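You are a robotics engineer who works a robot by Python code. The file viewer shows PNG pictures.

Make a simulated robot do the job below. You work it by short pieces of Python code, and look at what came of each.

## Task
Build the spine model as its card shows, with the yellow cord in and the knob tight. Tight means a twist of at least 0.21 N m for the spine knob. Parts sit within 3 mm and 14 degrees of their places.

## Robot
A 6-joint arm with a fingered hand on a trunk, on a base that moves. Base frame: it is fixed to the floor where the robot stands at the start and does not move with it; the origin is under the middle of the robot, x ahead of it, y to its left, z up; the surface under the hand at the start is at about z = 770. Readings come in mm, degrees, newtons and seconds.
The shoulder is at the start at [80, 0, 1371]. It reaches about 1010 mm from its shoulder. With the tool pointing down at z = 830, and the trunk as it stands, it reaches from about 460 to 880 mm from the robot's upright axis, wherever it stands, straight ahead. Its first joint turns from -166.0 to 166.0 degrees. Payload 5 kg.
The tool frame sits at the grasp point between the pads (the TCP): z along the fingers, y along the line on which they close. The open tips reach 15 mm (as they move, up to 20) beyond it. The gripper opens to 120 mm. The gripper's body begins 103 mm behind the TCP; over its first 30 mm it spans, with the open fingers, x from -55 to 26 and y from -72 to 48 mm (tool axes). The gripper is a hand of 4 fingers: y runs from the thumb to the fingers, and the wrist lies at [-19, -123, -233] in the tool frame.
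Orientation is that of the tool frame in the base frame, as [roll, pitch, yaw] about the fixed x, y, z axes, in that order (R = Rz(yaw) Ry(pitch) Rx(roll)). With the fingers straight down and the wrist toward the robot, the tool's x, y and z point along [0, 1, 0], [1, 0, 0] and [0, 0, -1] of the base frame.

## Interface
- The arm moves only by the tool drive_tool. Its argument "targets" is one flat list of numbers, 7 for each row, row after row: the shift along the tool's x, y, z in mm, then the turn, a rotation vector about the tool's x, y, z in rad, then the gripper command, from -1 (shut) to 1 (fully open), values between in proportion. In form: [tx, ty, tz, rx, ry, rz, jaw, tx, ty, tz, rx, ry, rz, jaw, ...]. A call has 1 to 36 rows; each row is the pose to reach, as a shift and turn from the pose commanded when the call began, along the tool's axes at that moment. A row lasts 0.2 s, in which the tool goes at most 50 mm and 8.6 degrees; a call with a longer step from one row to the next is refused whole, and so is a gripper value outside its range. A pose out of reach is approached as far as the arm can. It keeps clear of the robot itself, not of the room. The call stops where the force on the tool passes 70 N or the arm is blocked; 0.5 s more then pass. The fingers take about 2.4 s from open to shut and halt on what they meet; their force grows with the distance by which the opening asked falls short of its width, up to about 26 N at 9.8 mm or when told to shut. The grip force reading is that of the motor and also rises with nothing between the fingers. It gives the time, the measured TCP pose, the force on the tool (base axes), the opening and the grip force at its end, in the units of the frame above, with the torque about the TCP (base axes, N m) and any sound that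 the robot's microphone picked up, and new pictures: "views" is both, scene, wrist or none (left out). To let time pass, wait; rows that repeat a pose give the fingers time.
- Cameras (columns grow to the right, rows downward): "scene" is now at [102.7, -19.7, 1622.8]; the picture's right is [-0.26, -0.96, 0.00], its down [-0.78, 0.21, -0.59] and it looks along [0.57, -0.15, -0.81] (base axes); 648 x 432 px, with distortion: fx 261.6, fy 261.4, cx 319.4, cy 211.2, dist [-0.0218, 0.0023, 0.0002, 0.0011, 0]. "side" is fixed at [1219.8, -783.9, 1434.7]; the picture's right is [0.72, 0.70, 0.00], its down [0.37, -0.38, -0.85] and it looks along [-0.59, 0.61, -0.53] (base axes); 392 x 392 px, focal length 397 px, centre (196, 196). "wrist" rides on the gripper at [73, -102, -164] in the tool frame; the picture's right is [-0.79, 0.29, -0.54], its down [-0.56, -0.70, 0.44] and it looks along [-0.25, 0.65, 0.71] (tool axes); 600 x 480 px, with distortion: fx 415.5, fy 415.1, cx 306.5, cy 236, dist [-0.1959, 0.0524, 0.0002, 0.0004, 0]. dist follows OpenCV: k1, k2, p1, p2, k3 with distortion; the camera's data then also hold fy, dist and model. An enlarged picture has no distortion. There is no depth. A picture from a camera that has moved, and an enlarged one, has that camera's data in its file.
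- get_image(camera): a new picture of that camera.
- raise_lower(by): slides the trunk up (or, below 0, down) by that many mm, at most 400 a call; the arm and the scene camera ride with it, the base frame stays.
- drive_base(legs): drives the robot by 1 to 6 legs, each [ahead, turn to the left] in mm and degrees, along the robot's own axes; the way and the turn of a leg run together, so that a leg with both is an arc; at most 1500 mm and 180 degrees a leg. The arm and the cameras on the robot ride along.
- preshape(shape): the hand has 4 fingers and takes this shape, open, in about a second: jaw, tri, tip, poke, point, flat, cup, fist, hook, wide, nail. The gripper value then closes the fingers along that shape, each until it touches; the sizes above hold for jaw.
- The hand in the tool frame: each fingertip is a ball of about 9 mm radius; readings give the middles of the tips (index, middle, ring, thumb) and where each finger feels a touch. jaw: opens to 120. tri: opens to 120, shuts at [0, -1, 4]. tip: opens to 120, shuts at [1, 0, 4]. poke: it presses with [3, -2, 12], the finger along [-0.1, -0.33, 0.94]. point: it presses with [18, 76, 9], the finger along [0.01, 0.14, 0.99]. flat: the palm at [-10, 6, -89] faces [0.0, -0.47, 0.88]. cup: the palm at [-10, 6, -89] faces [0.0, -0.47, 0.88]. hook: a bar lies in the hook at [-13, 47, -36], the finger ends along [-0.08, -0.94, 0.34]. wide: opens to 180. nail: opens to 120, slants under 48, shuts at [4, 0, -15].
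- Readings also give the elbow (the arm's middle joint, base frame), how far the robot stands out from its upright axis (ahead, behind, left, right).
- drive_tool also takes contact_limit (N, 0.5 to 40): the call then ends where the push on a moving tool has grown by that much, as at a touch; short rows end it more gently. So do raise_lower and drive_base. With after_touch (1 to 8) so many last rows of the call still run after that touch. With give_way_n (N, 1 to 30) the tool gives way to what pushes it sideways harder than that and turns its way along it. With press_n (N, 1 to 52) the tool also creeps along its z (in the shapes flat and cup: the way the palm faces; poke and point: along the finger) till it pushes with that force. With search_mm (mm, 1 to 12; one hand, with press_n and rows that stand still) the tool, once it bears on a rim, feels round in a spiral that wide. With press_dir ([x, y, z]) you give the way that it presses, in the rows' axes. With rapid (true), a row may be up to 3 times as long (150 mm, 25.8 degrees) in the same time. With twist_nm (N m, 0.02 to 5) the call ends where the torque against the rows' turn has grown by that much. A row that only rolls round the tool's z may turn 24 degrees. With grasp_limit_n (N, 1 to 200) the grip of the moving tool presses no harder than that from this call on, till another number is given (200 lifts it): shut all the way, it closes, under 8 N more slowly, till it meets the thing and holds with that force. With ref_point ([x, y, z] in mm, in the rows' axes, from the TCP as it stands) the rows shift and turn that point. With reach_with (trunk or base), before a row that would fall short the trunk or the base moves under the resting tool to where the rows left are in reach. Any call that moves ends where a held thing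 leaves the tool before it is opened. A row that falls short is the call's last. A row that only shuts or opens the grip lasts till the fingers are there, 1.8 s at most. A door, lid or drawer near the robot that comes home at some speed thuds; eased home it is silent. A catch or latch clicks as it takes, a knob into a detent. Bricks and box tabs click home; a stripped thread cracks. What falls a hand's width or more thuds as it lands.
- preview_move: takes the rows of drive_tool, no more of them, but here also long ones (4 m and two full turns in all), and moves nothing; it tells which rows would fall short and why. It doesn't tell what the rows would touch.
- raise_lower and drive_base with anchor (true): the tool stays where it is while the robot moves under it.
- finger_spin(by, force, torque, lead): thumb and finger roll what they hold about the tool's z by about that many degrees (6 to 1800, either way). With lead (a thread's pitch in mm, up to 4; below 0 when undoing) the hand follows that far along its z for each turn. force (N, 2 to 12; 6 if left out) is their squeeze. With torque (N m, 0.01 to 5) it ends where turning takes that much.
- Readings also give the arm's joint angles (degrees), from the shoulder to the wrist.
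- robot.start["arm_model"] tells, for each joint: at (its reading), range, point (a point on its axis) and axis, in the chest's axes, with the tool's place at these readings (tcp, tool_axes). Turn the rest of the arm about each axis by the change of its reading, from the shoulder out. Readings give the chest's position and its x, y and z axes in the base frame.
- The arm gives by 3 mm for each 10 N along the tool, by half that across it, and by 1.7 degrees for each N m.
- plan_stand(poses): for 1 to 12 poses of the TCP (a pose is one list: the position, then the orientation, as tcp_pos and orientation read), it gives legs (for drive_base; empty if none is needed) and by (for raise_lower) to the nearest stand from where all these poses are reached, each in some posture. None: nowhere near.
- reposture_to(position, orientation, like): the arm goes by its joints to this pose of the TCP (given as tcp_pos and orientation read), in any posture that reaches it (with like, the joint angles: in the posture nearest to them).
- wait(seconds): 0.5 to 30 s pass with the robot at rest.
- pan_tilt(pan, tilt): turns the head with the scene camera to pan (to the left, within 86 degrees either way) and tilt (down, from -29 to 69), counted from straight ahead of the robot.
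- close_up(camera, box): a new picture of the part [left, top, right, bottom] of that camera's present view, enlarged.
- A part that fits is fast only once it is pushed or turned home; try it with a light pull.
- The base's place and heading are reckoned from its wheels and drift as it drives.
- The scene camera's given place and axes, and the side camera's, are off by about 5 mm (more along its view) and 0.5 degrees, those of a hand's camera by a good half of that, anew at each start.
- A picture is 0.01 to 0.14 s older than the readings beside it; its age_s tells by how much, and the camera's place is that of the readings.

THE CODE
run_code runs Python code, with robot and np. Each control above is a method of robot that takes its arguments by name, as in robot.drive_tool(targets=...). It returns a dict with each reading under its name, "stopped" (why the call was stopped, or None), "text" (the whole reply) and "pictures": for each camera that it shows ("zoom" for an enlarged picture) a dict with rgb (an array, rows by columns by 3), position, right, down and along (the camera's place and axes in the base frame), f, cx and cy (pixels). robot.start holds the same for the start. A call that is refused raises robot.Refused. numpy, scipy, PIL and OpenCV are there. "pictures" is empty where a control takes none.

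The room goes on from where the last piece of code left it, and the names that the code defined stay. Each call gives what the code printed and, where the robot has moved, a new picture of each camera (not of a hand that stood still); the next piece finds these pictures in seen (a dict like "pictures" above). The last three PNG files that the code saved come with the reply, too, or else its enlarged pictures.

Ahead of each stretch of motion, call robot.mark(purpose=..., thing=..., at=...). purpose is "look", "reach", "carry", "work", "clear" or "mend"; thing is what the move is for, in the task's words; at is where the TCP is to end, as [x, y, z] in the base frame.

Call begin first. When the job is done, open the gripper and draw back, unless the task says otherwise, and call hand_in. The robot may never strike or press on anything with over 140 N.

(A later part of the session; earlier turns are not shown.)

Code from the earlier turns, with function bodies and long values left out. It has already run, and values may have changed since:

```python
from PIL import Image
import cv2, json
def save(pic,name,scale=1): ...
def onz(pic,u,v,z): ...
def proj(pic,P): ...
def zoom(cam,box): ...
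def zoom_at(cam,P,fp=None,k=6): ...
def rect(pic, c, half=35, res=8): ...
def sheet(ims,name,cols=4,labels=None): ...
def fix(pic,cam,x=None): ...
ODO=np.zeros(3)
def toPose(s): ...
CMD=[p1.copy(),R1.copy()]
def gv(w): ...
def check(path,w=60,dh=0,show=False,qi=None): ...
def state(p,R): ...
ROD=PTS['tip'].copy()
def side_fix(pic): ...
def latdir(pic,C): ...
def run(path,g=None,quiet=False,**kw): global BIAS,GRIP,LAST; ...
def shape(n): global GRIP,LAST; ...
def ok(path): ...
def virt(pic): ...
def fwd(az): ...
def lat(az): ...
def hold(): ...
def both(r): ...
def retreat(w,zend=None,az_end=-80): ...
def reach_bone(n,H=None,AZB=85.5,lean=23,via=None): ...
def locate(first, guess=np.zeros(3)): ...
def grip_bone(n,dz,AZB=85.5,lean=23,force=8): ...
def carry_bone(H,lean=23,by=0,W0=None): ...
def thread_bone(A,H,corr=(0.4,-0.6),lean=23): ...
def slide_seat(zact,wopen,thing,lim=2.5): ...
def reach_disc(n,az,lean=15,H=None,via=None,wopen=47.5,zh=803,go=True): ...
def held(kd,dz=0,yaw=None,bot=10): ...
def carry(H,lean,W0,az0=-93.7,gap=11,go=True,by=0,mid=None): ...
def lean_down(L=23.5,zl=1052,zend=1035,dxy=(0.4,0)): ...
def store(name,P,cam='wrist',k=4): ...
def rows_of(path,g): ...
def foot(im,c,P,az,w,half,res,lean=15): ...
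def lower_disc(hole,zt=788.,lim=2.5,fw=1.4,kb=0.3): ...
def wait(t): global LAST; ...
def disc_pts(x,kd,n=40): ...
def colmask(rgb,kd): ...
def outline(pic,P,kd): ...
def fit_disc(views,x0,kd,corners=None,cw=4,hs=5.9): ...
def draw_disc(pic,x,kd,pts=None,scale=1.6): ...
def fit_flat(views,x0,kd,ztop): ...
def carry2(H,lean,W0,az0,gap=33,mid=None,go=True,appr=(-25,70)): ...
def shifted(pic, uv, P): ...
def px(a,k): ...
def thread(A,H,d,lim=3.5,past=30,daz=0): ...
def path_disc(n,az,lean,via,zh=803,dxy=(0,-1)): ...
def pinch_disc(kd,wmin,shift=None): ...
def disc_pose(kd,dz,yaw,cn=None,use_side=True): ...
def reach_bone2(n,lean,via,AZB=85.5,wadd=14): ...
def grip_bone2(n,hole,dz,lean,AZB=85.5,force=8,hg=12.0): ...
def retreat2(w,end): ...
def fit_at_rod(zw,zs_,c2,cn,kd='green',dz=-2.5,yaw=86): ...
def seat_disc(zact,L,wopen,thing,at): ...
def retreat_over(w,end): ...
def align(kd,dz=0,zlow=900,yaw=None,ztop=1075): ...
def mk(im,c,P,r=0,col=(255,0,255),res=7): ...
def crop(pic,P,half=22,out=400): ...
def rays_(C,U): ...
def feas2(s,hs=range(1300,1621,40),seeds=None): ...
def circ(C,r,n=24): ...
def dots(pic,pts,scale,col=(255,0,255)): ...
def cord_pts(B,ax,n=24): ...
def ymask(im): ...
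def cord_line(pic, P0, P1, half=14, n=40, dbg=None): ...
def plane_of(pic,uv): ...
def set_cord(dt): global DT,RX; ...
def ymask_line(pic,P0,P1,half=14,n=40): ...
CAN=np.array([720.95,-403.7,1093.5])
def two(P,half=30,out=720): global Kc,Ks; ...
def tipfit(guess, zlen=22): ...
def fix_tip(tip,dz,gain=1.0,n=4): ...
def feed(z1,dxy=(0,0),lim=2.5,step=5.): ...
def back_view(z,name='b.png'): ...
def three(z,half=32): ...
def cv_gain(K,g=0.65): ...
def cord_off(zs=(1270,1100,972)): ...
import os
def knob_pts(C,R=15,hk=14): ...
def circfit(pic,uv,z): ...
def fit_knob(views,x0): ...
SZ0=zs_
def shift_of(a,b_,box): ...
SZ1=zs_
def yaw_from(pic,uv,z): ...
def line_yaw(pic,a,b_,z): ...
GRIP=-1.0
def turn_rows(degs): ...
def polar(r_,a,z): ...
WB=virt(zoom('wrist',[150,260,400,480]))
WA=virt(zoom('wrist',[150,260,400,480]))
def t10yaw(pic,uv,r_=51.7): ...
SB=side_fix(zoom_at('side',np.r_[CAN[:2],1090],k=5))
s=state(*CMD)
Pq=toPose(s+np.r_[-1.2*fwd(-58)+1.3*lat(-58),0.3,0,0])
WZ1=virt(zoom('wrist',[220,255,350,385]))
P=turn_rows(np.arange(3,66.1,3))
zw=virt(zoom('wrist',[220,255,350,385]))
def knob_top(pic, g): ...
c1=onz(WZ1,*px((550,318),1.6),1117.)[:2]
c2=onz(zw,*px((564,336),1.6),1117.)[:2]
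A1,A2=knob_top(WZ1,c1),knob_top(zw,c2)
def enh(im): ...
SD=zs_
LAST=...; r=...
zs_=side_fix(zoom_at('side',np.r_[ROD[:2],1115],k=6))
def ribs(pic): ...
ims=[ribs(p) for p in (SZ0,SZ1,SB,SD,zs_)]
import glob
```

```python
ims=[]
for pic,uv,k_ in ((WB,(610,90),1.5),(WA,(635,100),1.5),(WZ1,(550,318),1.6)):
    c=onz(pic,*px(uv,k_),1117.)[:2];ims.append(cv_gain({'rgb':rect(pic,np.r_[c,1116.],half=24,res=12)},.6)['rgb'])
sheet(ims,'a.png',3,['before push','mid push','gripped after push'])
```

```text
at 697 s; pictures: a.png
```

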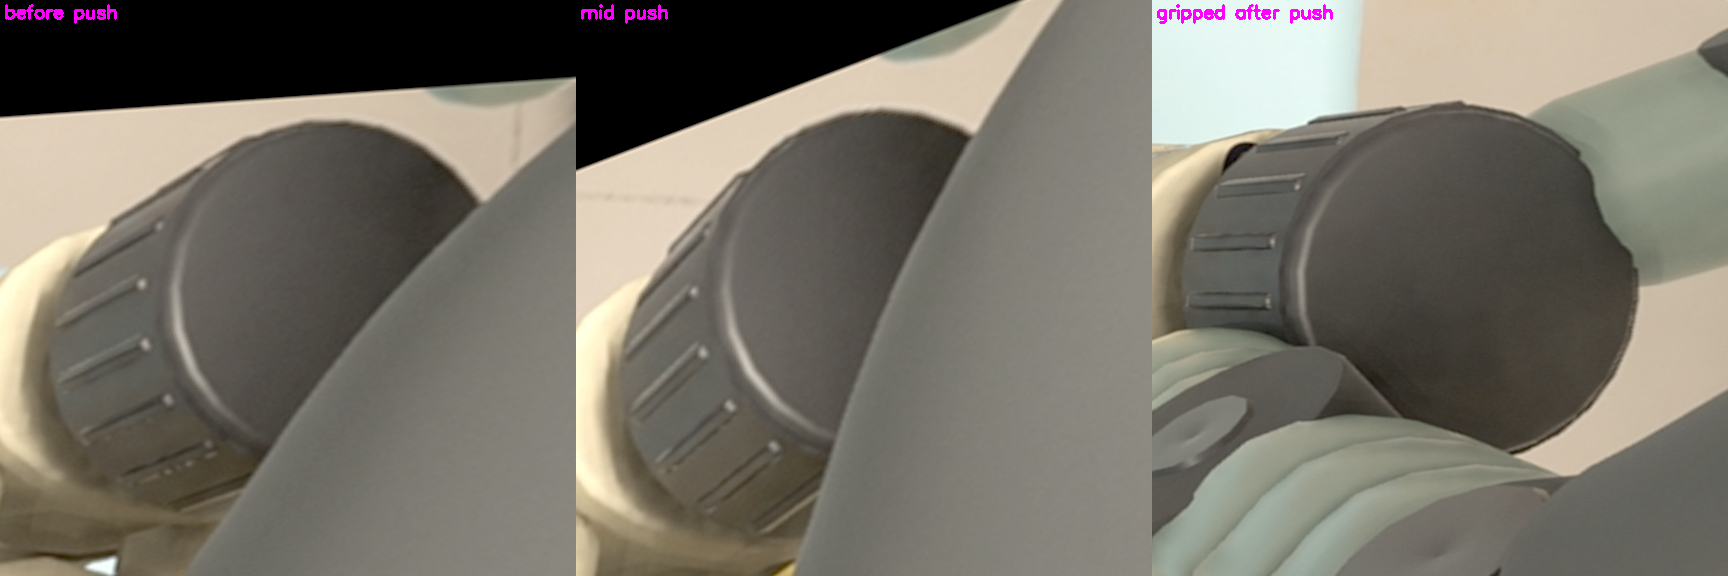

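```python
import json,re
fs=sorted(glob.glob('pics/*_zoom.png'),key=lambda f:int(re.findall(r'(\d+)_',f)[0]))[-70:]
ims=[];lab=[]
for f in fs:
    im=np.array(Image.open(f).convert('RGB'))
    if im.shape[:2]!=(392,392): continue
    j=json.load(open(f[:-4]+'.json'));j=dict(j);j['rgb']=im
    for k in ('position','right','down','along'): j[k]=np.array(j[k],float)
    p=side_fix(j);uv=proj(p,np.r_[ROD[:2],1112])[0]
    if j['f']>1900 and 40<uv[0]<350 and 40<uv[1]<350:
        q=ribs(p)[10:90,160:].copy();q[::6,160]=(255,0,255);ims.append(q);lab.append(f[5:9])
sheet(ims,'a.png',2,lab);print(lab)
```

```text
['1578', '1587', '1593', '1601', '1607', '1616', '1633', '1638', '1643', '1648', '1659', '1672', '1690', '1695', '1701', '1706', '1714', '1722', '1728']
at 697 s; pictures: a.png
```

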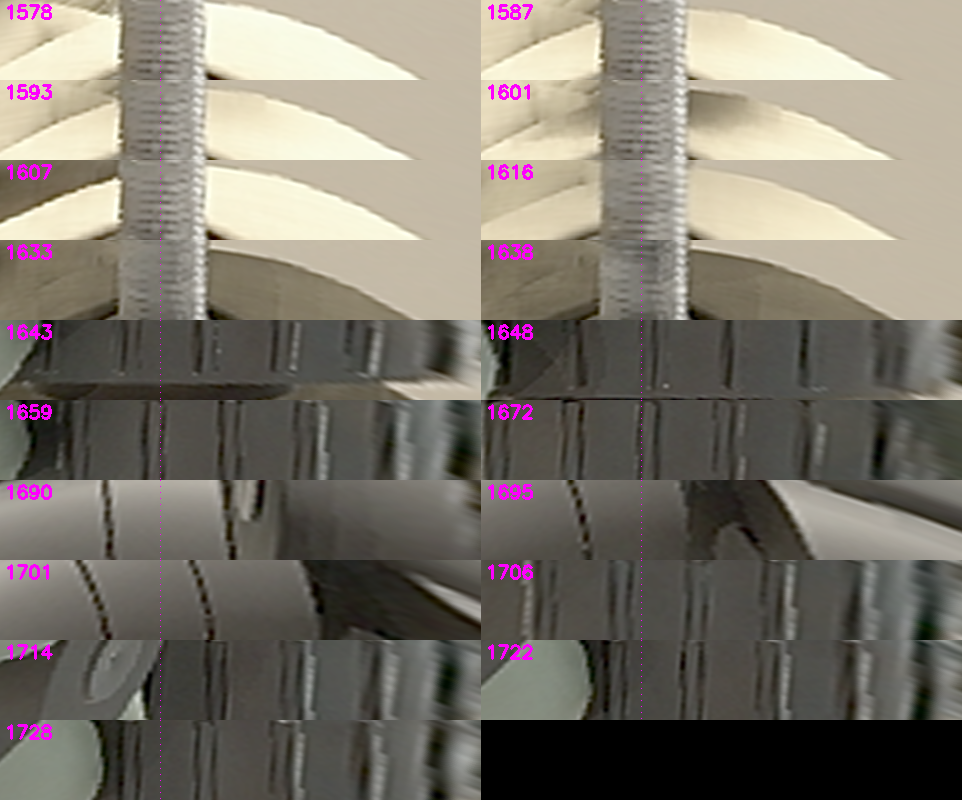

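```python
S_a=zs_
r=run(turn_rows([1.5,3,4.5,6]),-1,twist_nm=0.07);print(r.get('touch'));print([l for l in r['text'].split('\n') if 'sound' in l.lower() or 'crack' in l.lower()])
zs_=side_fix(zoom_at('side',np.r_[ROD[:2],1115],k=6));zw=virt(zoom('wrist',[220,255,350,385]))
ims=[ribs(p) for p in (S_a,zs_)]
for im in ims: im[::6,320]=(255,0,255)
sheet(ims,'c.png',1,['before','after']);save(cv_gain(zw),'a.png',1.6);save(cv_gain(zs_),'b.png',2.6)
```

```text
t 698.2 stopped None | pinch [ 750.46 -408.23 1111.07  -86.5     0.  ] | err [-1.   -1.01 -0.05] [-0.31  0.08 -0.3 ] | F [-4.4, 0.1, -0.2] T [-0.03, 0.0, 0.36] | w 21.4 21.0 | tips [3.3, 17.3, 5.3] [-0.8, -21.3, 3.2] | h 1530.6 q [ 27.  38.   0.  78. -33. -92.  51.]
[[1.8, 12.9, 3.6], None, None, [0.2, -14.6, 2.7]]
[]
at 698 s; pictures: scene, wrist, side, c.png, a.png, b.png
```

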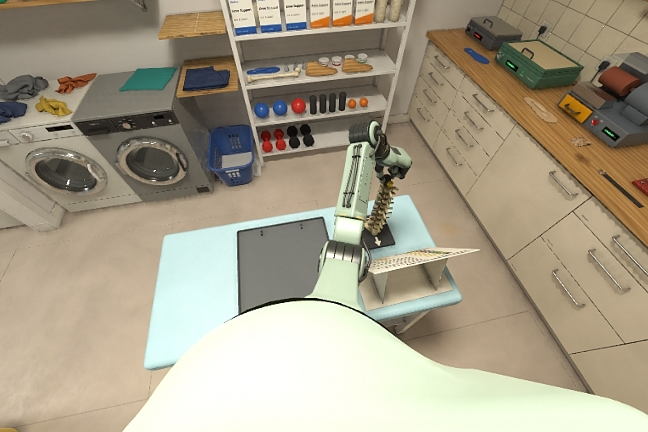

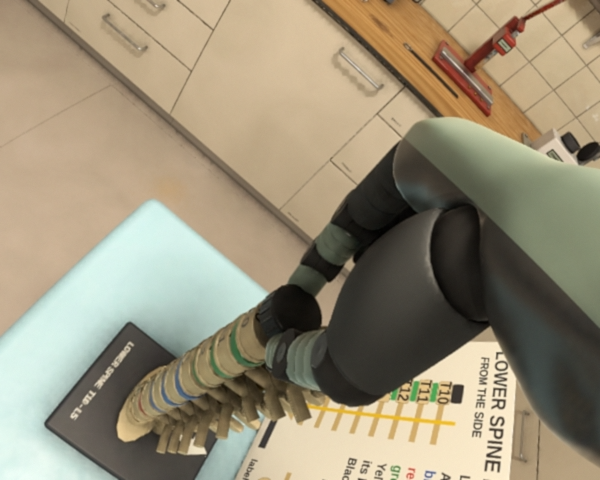

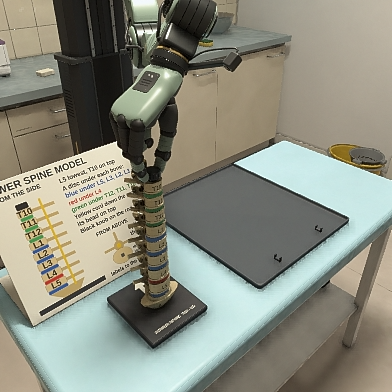

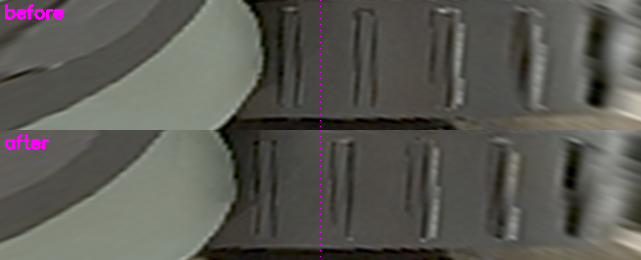

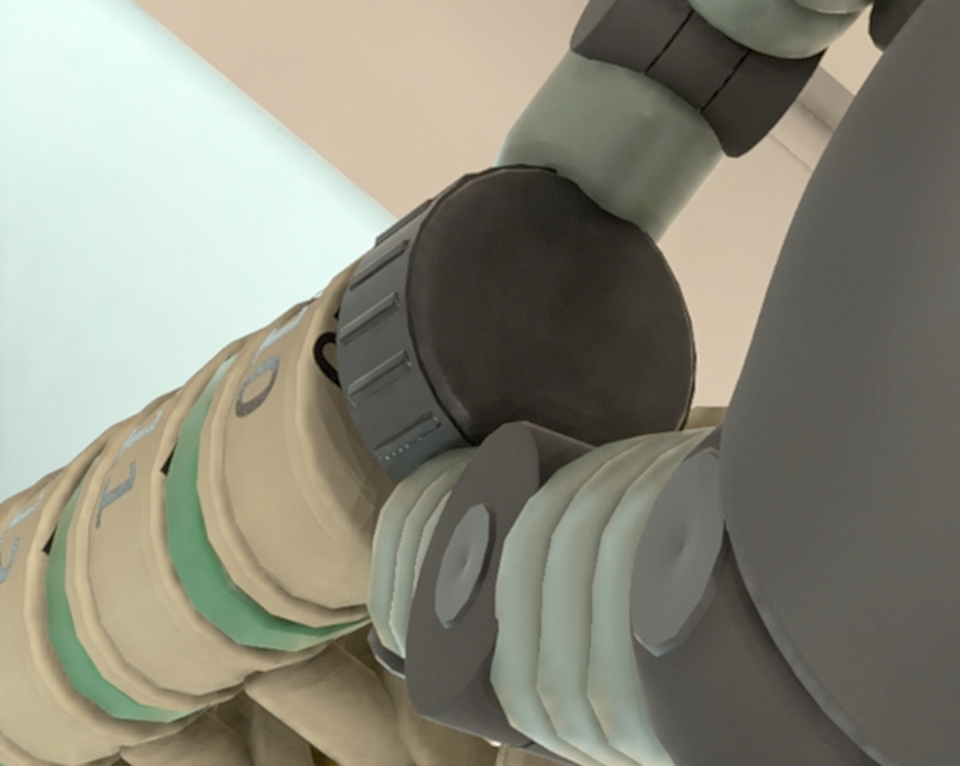

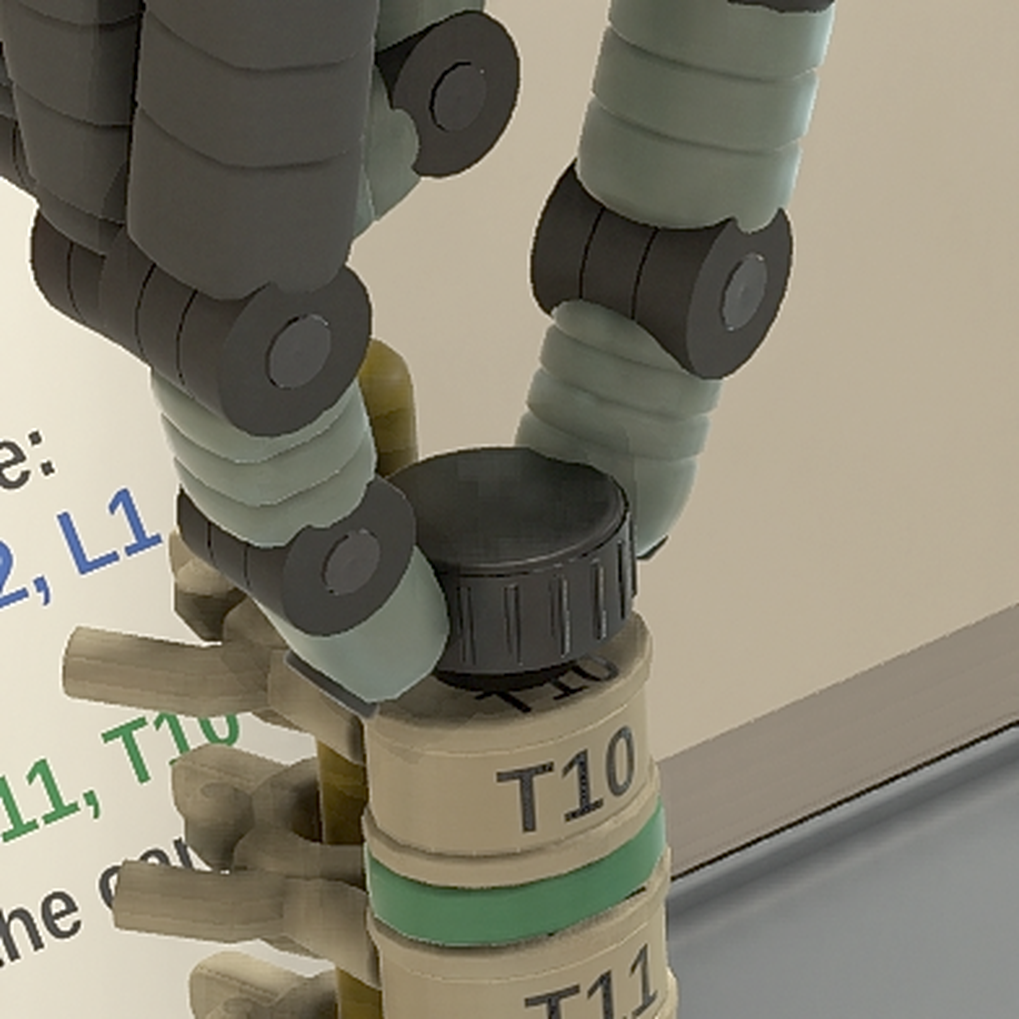

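```python
S_a=zs_
degs=np.arange(2,38.1,2);P=turn_rows(degs);P=[(p+np.array([-1.4,0,0])*min(1,(i+1)/3),R) for i,(p,R) in enumerate(P)]
T=check(P[::6]+P[-1:],w=24);assert ok(P)
r=run(P,-1,twist_nm=0.15,grasp_limit_n=200);print(r.get('touch'));print([l for l in r['text'].split('\n') if 'sound' in l.lower() or 'crack' in l.lower()])
zs_=side_fix(zoom_at('side',np.r_[ROD[:2],1115],k=6));zw=virt(zoom('wrist',[220,255,350,385]))
ims=[ribs(p) for p in (S_a,zs_)]
for im in ims: im[::6,320]=(255,0,255)
sheet(ims,'c.png',1,['before','after']);save(cv_gain(zw),'a.png',1.6);save(cv_gain(zs_),'b.png',2.6)
```

```text
rows 5 ikerr 0.0 j4min 51 j6min -106 armaxis-card 233 hand-card 261 hand-rod 3 lowest 1100
t 702.7 stopped None | pinch [ 751.14 -407.03 1110.88 -124.4     0.2 ] | err [ 0.83  0.05 -0.25] [-0.14 -0.03 -0.2 ] | F [2.1, -0.1, 0.4] T [-0.03, 0.03, 0.22] | w 18.2 26.2 | tips [2.7, 16.3, 4.6] [1.8, -18.2, 3.0] | h 1531.1 q [  25.   52.    0.   51.  -40. -106.   89.]
[[2.1, 13.7, 4.4], None, None, [3.5, -15.0, 3.6]]
[]
at 703 s; pictures: scene, wrist, side, c.png, a.png, b.png
```

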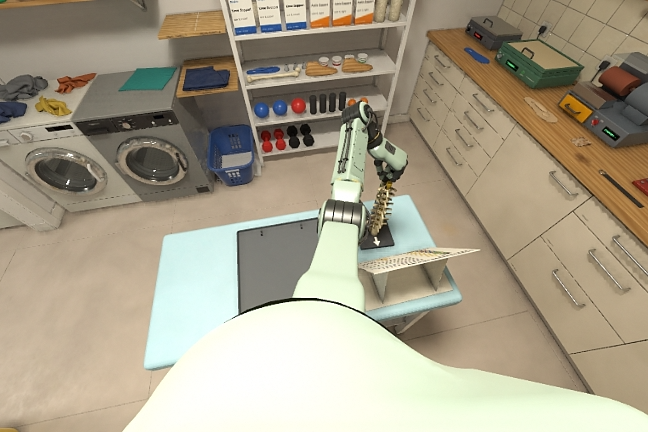

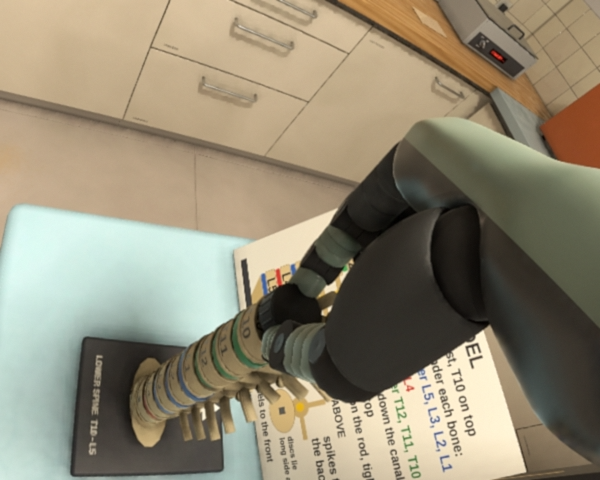

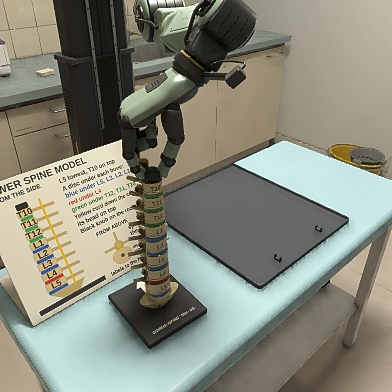

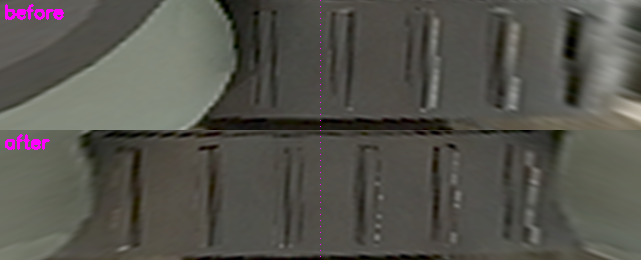

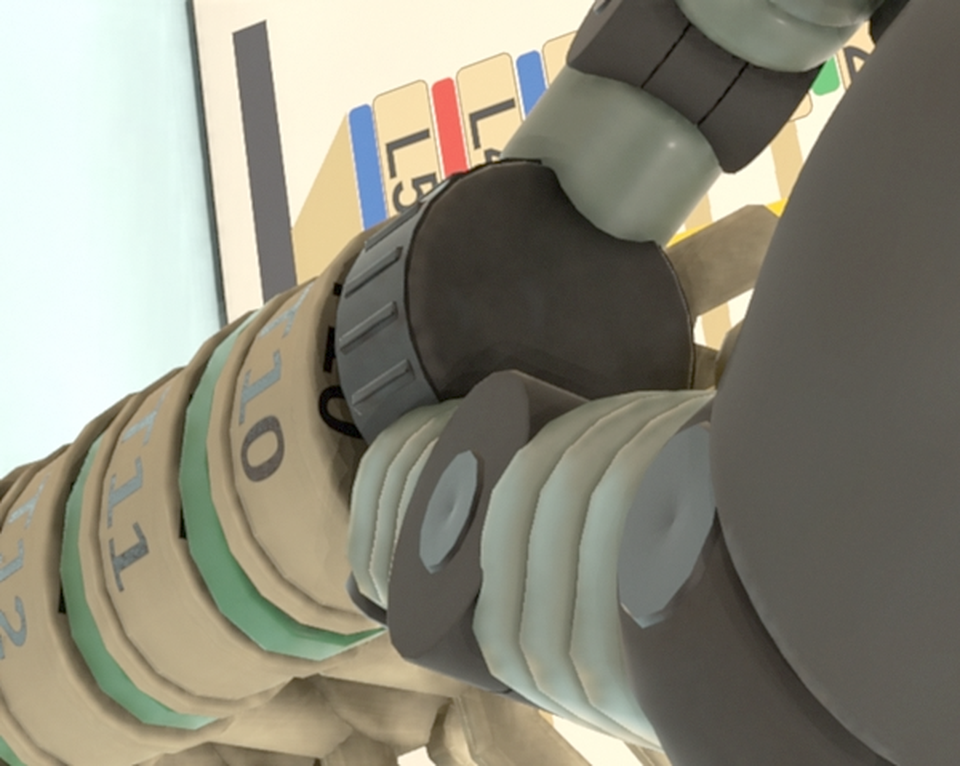

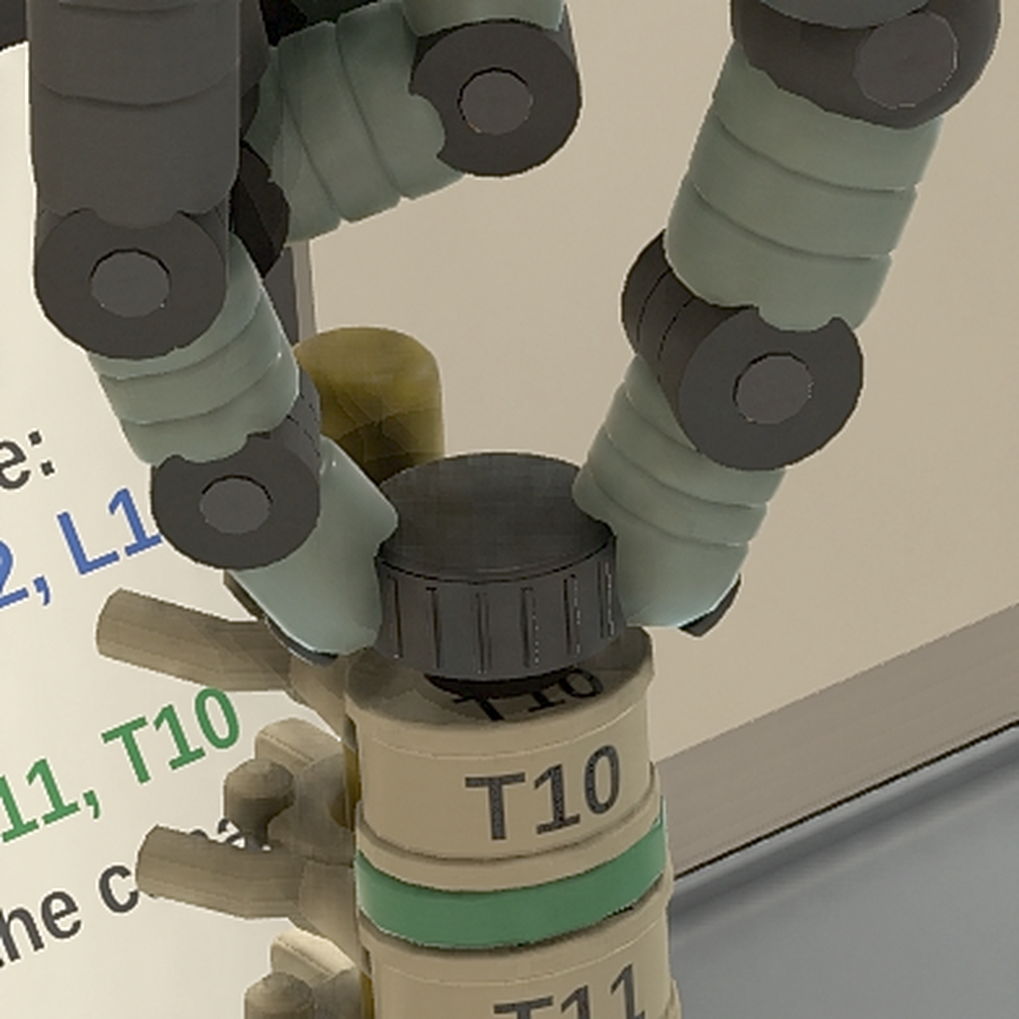

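```python
import inspect
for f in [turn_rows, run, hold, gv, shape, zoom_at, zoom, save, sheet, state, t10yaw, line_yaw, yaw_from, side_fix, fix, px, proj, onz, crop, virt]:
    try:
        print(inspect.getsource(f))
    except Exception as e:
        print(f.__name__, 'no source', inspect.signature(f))
print(state())
print(LAST['text'])
```

```text
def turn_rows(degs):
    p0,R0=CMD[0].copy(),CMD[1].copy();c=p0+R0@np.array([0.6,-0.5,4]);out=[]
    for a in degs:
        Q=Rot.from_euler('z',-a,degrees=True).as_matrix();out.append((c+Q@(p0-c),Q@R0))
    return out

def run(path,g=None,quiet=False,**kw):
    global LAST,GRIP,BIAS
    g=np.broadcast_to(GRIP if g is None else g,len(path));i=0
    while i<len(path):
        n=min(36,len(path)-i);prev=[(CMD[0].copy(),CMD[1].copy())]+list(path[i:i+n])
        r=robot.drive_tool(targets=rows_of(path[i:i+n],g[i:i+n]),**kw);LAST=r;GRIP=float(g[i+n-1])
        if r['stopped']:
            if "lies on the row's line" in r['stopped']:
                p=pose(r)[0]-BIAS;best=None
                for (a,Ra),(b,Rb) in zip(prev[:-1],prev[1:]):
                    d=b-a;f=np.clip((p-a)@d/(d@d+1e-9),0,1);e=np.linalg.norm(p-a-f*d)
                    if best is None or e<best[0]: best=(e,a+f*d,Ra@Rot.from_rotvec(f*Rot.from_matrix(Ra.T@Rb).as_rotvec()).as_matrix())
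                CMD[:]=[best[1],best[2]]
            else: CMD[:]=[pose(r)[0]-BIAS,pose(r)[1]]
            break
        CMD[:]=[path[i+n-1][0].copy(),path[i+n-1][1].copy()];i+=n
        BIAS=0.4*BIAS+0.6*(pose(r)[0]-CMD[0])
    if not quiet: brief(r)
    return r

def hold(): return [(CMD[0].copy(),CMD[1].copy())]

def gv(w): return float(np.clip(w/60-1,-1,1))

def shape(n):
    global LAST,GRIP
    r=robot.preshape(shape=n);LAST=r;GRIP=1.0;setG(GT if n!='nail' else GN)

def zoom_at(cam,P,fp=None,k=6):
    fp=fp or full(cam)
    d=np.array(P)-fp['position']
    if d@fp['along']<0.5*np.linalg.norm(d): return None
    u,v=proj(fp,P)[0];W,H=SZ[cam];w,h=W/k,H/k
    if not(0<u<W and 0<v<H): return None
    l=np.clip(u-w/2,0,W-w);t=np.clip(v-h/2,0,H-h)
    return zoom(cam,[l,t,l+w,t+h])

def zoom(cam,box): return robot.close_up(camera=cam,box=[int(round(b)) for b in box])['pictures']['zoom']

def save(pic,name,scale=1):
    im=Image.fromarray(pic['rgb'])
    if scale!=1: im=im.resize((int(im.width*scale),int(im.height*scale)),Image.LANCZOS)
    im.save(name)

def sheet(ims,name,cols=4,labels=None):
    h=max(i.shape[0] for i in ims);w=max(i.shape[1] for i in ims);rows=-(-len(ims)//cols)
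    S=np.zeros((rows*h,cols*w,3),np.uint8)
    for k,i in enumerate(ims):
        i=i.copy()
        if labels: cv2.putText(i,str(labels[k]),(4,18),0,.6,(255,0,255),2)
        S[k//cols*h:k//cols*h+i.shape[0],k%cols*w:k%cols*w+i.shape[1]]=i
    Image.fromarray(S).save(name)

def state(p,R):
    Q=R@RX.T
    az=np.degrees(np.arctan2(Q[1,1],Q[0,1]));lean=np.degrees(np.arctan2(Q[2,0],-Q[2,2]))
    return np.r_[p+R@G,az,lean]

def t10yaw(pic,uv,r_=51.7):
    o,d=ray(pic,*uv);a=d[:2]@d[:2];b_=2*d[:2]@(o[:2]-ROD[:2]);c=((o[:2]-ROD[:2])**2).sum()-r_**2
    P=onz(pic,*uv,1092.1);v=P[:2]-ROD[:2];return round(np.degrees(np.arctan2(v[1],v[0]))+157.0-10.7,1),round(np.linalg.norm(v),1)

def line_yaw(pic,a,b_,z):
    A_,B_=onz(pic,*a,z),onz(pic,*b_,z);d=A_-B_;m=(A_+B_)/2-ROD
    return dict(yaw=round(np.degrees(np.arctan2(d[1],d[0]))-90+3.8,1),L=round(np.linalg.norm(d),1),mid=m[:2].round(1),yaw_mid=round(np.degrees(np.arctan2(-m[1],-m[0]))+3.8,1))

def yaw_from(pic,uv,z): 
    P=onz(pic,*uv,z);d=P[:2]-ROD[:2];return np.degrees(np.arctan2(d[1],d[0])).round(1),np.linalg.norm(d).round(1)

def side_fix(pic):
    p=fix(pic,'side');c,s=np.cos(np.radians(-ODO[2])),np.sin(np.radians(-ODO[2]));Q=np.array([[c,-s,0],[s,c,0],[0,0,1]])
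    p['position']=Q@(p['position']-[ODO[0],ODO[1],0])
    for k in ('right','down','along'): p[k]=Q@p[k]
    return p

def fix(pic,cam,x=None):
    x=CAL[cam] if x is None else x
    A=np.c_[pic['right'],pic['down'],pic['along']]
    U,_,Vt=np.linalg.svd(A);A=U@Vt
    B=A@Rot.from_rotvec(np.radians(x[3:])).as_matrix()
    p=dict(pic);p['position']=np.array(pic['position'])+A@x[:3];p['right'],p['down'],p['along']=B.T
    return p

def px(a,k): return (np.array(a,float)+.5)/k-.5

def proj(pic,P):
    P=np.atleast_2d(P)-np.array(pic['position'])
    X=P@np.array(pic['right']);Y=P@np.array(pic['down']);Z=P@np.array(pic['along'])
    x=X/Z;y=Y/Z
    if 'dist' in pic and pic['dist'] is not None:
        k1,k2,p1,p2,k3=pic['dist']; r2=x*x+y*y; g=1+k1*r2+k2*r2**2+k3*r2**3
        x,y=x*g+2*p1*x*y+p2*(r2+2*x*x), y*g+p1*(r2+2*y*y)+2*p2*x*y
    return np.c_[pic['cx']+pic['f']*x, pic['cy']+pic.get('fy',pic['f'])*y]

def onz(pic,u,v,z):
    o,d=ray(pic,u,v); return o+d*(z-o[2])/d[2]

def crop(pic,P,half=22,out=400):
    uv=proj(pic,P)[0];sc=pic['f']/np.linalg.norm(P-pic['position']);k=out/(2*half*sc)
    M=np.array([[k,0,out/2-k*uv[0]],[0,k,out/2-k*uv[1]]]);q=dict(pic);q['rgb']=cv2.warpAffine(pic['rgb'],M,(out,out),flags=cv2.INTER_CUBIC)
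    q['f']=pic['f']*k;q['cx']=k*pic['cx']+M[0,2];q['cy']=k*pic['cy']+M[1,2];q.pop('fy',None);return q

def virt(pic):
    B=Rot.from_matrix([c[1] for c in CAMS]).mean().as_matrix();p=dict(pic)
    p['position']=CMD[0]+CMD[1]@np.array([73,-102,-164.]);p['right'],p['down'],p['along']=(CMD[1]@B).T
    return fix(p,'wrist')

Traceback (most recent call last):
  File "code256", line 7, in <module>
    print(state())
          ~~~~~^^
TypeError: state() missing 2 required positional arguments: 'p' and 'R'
at 703 s; pictures: none, as the robot has not moved
```

```python
print(state(*CMD))
print(LAST['text'])
fs=robot.get_image(camera='scene')['pictures']['scene']; fd=robot.get_image(camera='side')['pictures']['side']
z1=zoom_at('side',[CAN[0],CAN[1],890],fd,k=4)
z2=zoom_at('scene',[CAN[0],CAN[1],1000],fs,k=4)
z3=zoom_at('scene',[464,-300,1000],fs,k=4)
save(z1,'a.png',2.4);save(z2,'b.png',1.8);save(fs,'c.png',1.8)
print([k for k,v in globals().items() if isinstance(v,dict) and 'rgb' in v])
```

```text
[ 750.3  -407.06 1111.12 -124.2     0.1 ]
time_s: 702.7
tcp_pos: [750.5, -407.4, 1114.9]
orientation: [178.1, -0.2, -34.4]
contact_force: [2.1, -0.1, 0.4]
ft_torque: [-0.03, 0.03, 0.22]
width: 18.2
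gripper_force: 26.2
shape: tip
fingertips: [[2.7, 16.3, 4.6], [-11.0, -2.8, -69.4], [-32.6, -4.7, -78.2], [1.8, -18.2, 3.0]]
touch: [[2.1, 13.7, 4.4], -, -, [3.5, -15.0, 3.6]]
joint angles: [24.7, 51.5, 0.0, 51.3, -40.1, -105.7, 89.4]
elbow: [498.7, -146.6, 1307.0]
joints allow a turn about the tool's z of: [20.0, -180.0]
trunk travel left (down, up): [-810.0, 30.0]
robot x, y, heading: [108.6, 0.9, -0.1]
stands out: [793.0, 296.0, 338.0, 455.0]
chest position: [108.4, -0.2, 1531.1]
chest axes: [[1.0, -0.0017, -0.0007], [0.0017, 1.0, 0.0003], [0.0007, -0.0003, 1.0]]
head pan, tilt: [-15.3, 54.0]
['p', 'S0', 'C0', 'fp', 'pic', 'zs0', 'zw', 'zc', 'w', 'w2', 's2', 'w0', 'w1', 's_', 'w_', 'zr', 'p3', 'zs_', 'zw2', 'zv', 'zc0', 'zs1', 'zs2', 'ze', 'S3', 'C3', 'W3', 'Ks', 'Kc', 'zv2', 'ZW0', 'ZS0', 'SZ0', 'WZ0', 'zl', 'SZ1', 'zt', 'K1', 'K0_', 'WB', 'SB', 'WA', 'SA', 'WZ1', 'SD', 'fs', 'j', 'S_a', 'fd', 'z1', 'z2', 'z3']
at 703 s; pictures: a.png, b.png, c.png
```

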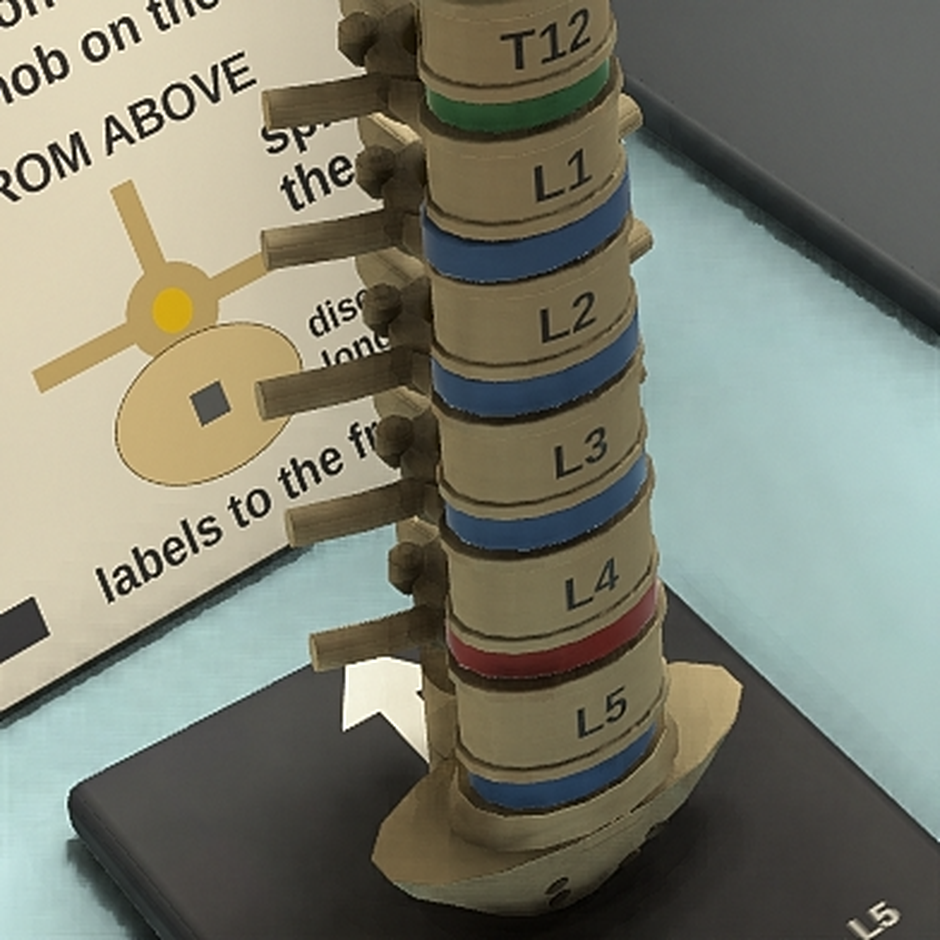

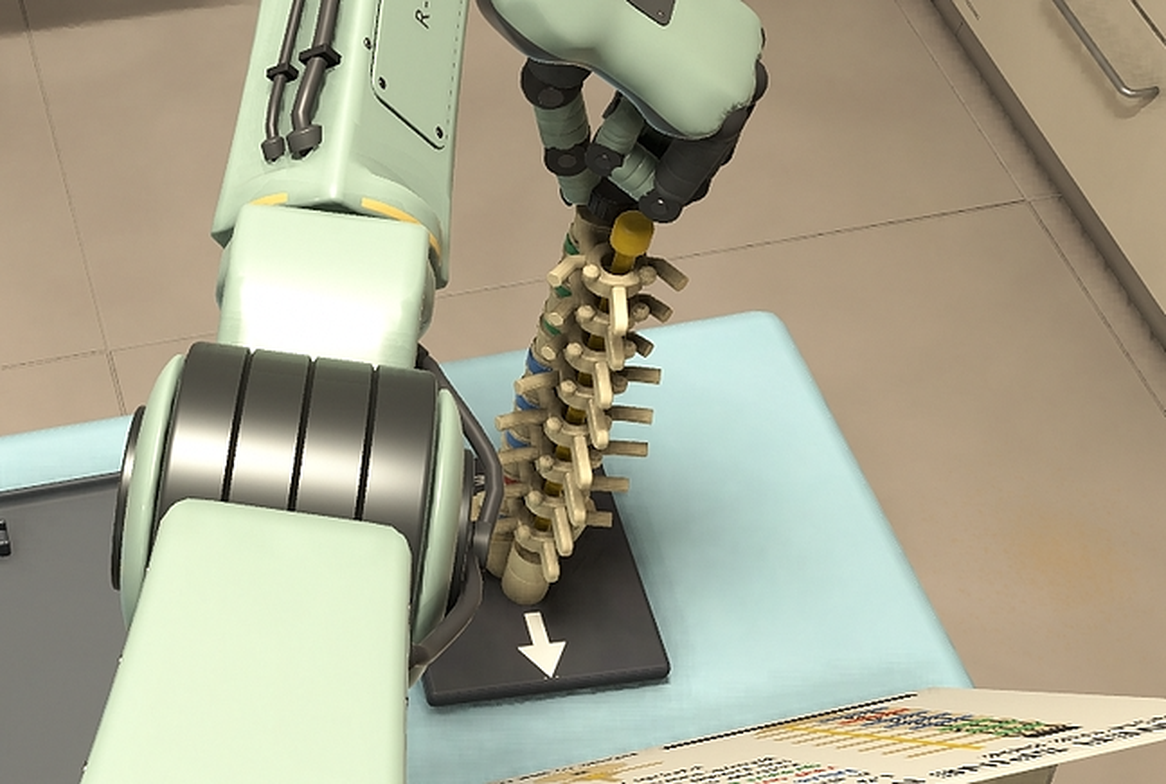

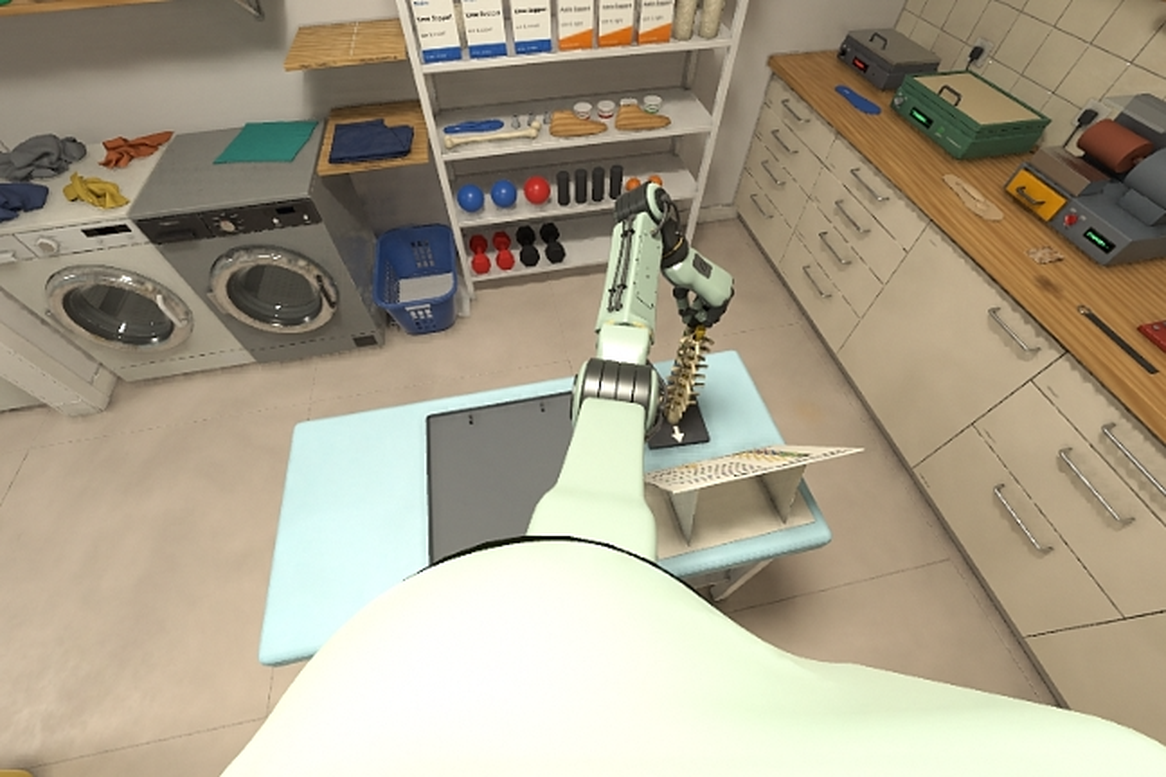

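```python
q=fix(z2,'scene')
a=onz(q,*px((428,696),1.8),782);b=onz(q,*px((668,668),1.8),782);c=onz(q,*px((610,495),1.8),782)
print(a,b,c,np.degrees(np.arctan2(*(a-b)[1::-1]))-90,np.degrees(np.arctan2(*(c-b)[1::-1])))
z4=zoom_at('scene',[640,-400,782],fs,k=6)
z5=zoom_at('scene',[CAN[0],CAN[1],1080],fs,k=8)
z6=zoom_at('side',[ROD[0],ROD[1],1115],fd,k=4)
save(z4,'a.png',1.8);save(z5,'b.png',1.8);save(z6,'c.png',2.6)
print(ODO)
```

```text
[ 668.9  -320.69  782.  ] [ 647.93 -466.99  782.  ] [ 773.14 -484.28  782.  ] -8.15974733264325 -7.862946579090613
[ 1.77 -0.09  0.12]
at 703 s; pictures: a.png, b.png, c.png
```

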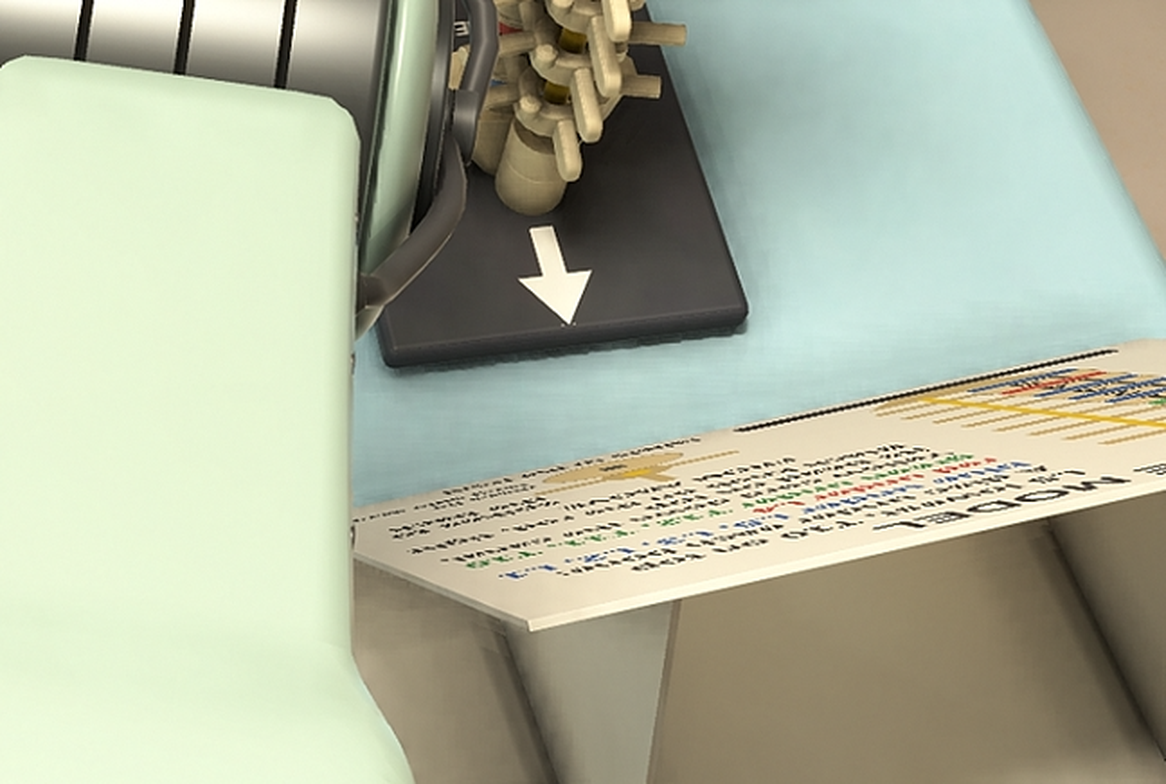

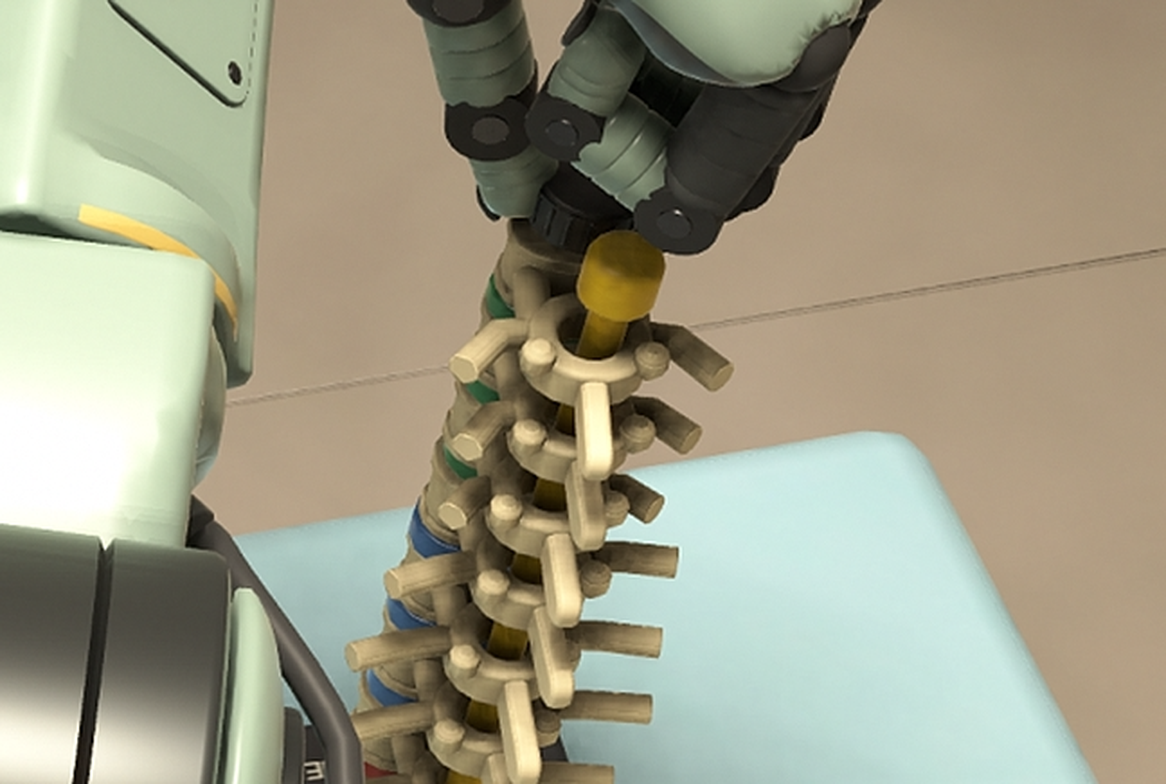

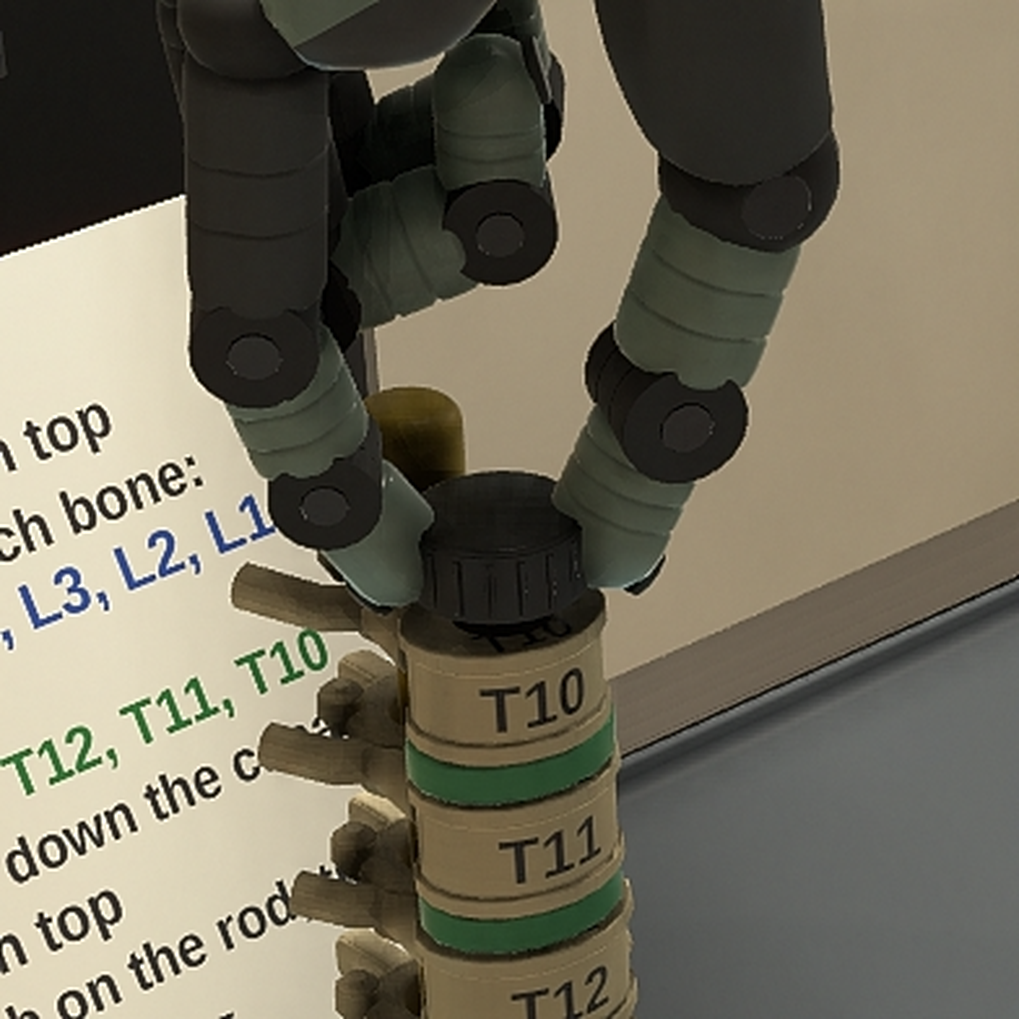

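```python
q=fix(z5,'scene')
def ly(q,a,b,z,k=1.8):
    A_,B_=onz(q,*px(a,k),z),onz(q,*px(b,k),z);d=A_-B_
    return round(np.degrees(np.arctan2(d[1],d[0]))-90+8.0,1),round(np.linalg.norm(d),1),((A_+B_)/2).round(1)
print('T10',ly(q,(464,366),(718,376),1092.1))
print('T11',ly(q,(466,445),(690,437),1063))
print('T12',ly(q,(452,515),(654,508),1033))
print('L1',ly(q,(390,583),(677,562),998))
print('L2',ly(q,(351,657),(660,642),962))
q4=fix(z4,'scene')
a=onz(q4,*px((385,350),1.8),782);b=onz(q4,*px((746,302),1.8),782);c=onz(q4,*px((668,75),1.8),782)
print(a,b,np.degrees(np.arctan2(*(a-b)[1::-1]))-90,np.degrees(np.arctan2(*(c-b)[1::-1])))
print('arrow',onz(q4,*px((541,226),1.8),782),onz(q4,*px((570,324),1.8),782))
# bead
qs=side_fix(z6)
print('bead scene',onz(q,*px((621,275),1.8),1117),'knob top side',onz(qs,*px((502,515),2.6),1117.7),'bead top side',onz(qs,*px((413,407),2.6),1124))
```

```text
T10 (np.float64(-10.5), np.float64(60.8), array([ 713.6, -394.1, 1092.1]))
T11 (np.float64(-5.0), np.float64(55.9), array([ 714.5, -397.6, 1063. ]))
T12 (np.float64(-5.1), np.float64(51.7), array([ 715.7, -397.8, 1033. ]))
L1 (np.float64(-2.4), np.float64(76.7), array([ 721.6, -402.4,  998. ]))
L2 (np.float64(-4.1), np.float64(84.5), array([ 722.6, -402.2,  962. ]))
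[ 669.1  -320.99  782.  ] [ 650.53 -468.82  782.  ] -7.160975839333005 -7.489554485670727
arrow [ 705.39 -402.75  782.  ] [ 660.22 -396.61  782.  ]
bead scene [ 721.1  -399.61 1117.  ] knob top side [ 753.76 -406.66 1117.7 ] bead top side [ 723.23 -399.28 1124.  ]
at 703 s; pictures: none, as the robot has not moved
```

```python
ims=[];labs=[]
for k in ['SZ0','SZ1','SB','SA','SD','S_a','j','WZ0','WZ1','WA','WB','z6']:
    v=globals()[k];print(k,v['rgb'].shape,np.round(v['position'],0),round(v['f']),v.get('age_s'))
    im=v['rgb'];im=cv2.resize(im,(400,int(400*im.shape[0]/im.shape[1])),interpolation=cv2.INTER_CUBIC);ims.append(im);labs.append(k)
sheet(ims,'a.png',4,labs)
```

```text
SZ0 (392, 392, 3) [1218. -785. 1439.] 2361 0.089
SZ1 (392, 392, 3) [1218. -785. 1439.] 2361 0.097
SB (392, 392, 3) [1218. -785. 1439.] 1972 0.084
SA (392, 392, 3) [1218. -785. 1439.] 1972 0.089
SD (392, 392, 3) [1218. -785. 1439.] 2361 0.083
S_a (392, 392, 3) [1218. -785. 1439.] 2361 0.11
j (392, 392, 3) [1220. -784. 1435.] 2361 0.086
WZ0 (479, 600, 3) [ 822. -298. 1283.] 1469 0.107
WZ1 (479, 600, 3) [ 751. -276. 1278.] 1469 0.106
WA (479, 600, 3) [ 664. -308. 1253.] 806 0.087
WB (479, 600, 3) [ 697. -287. 1253.] 806 0.107
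z6 (392, 392, 3) [1220. -784. 1435.] 1590 0.112
at 703 s; pictures: a.png
```

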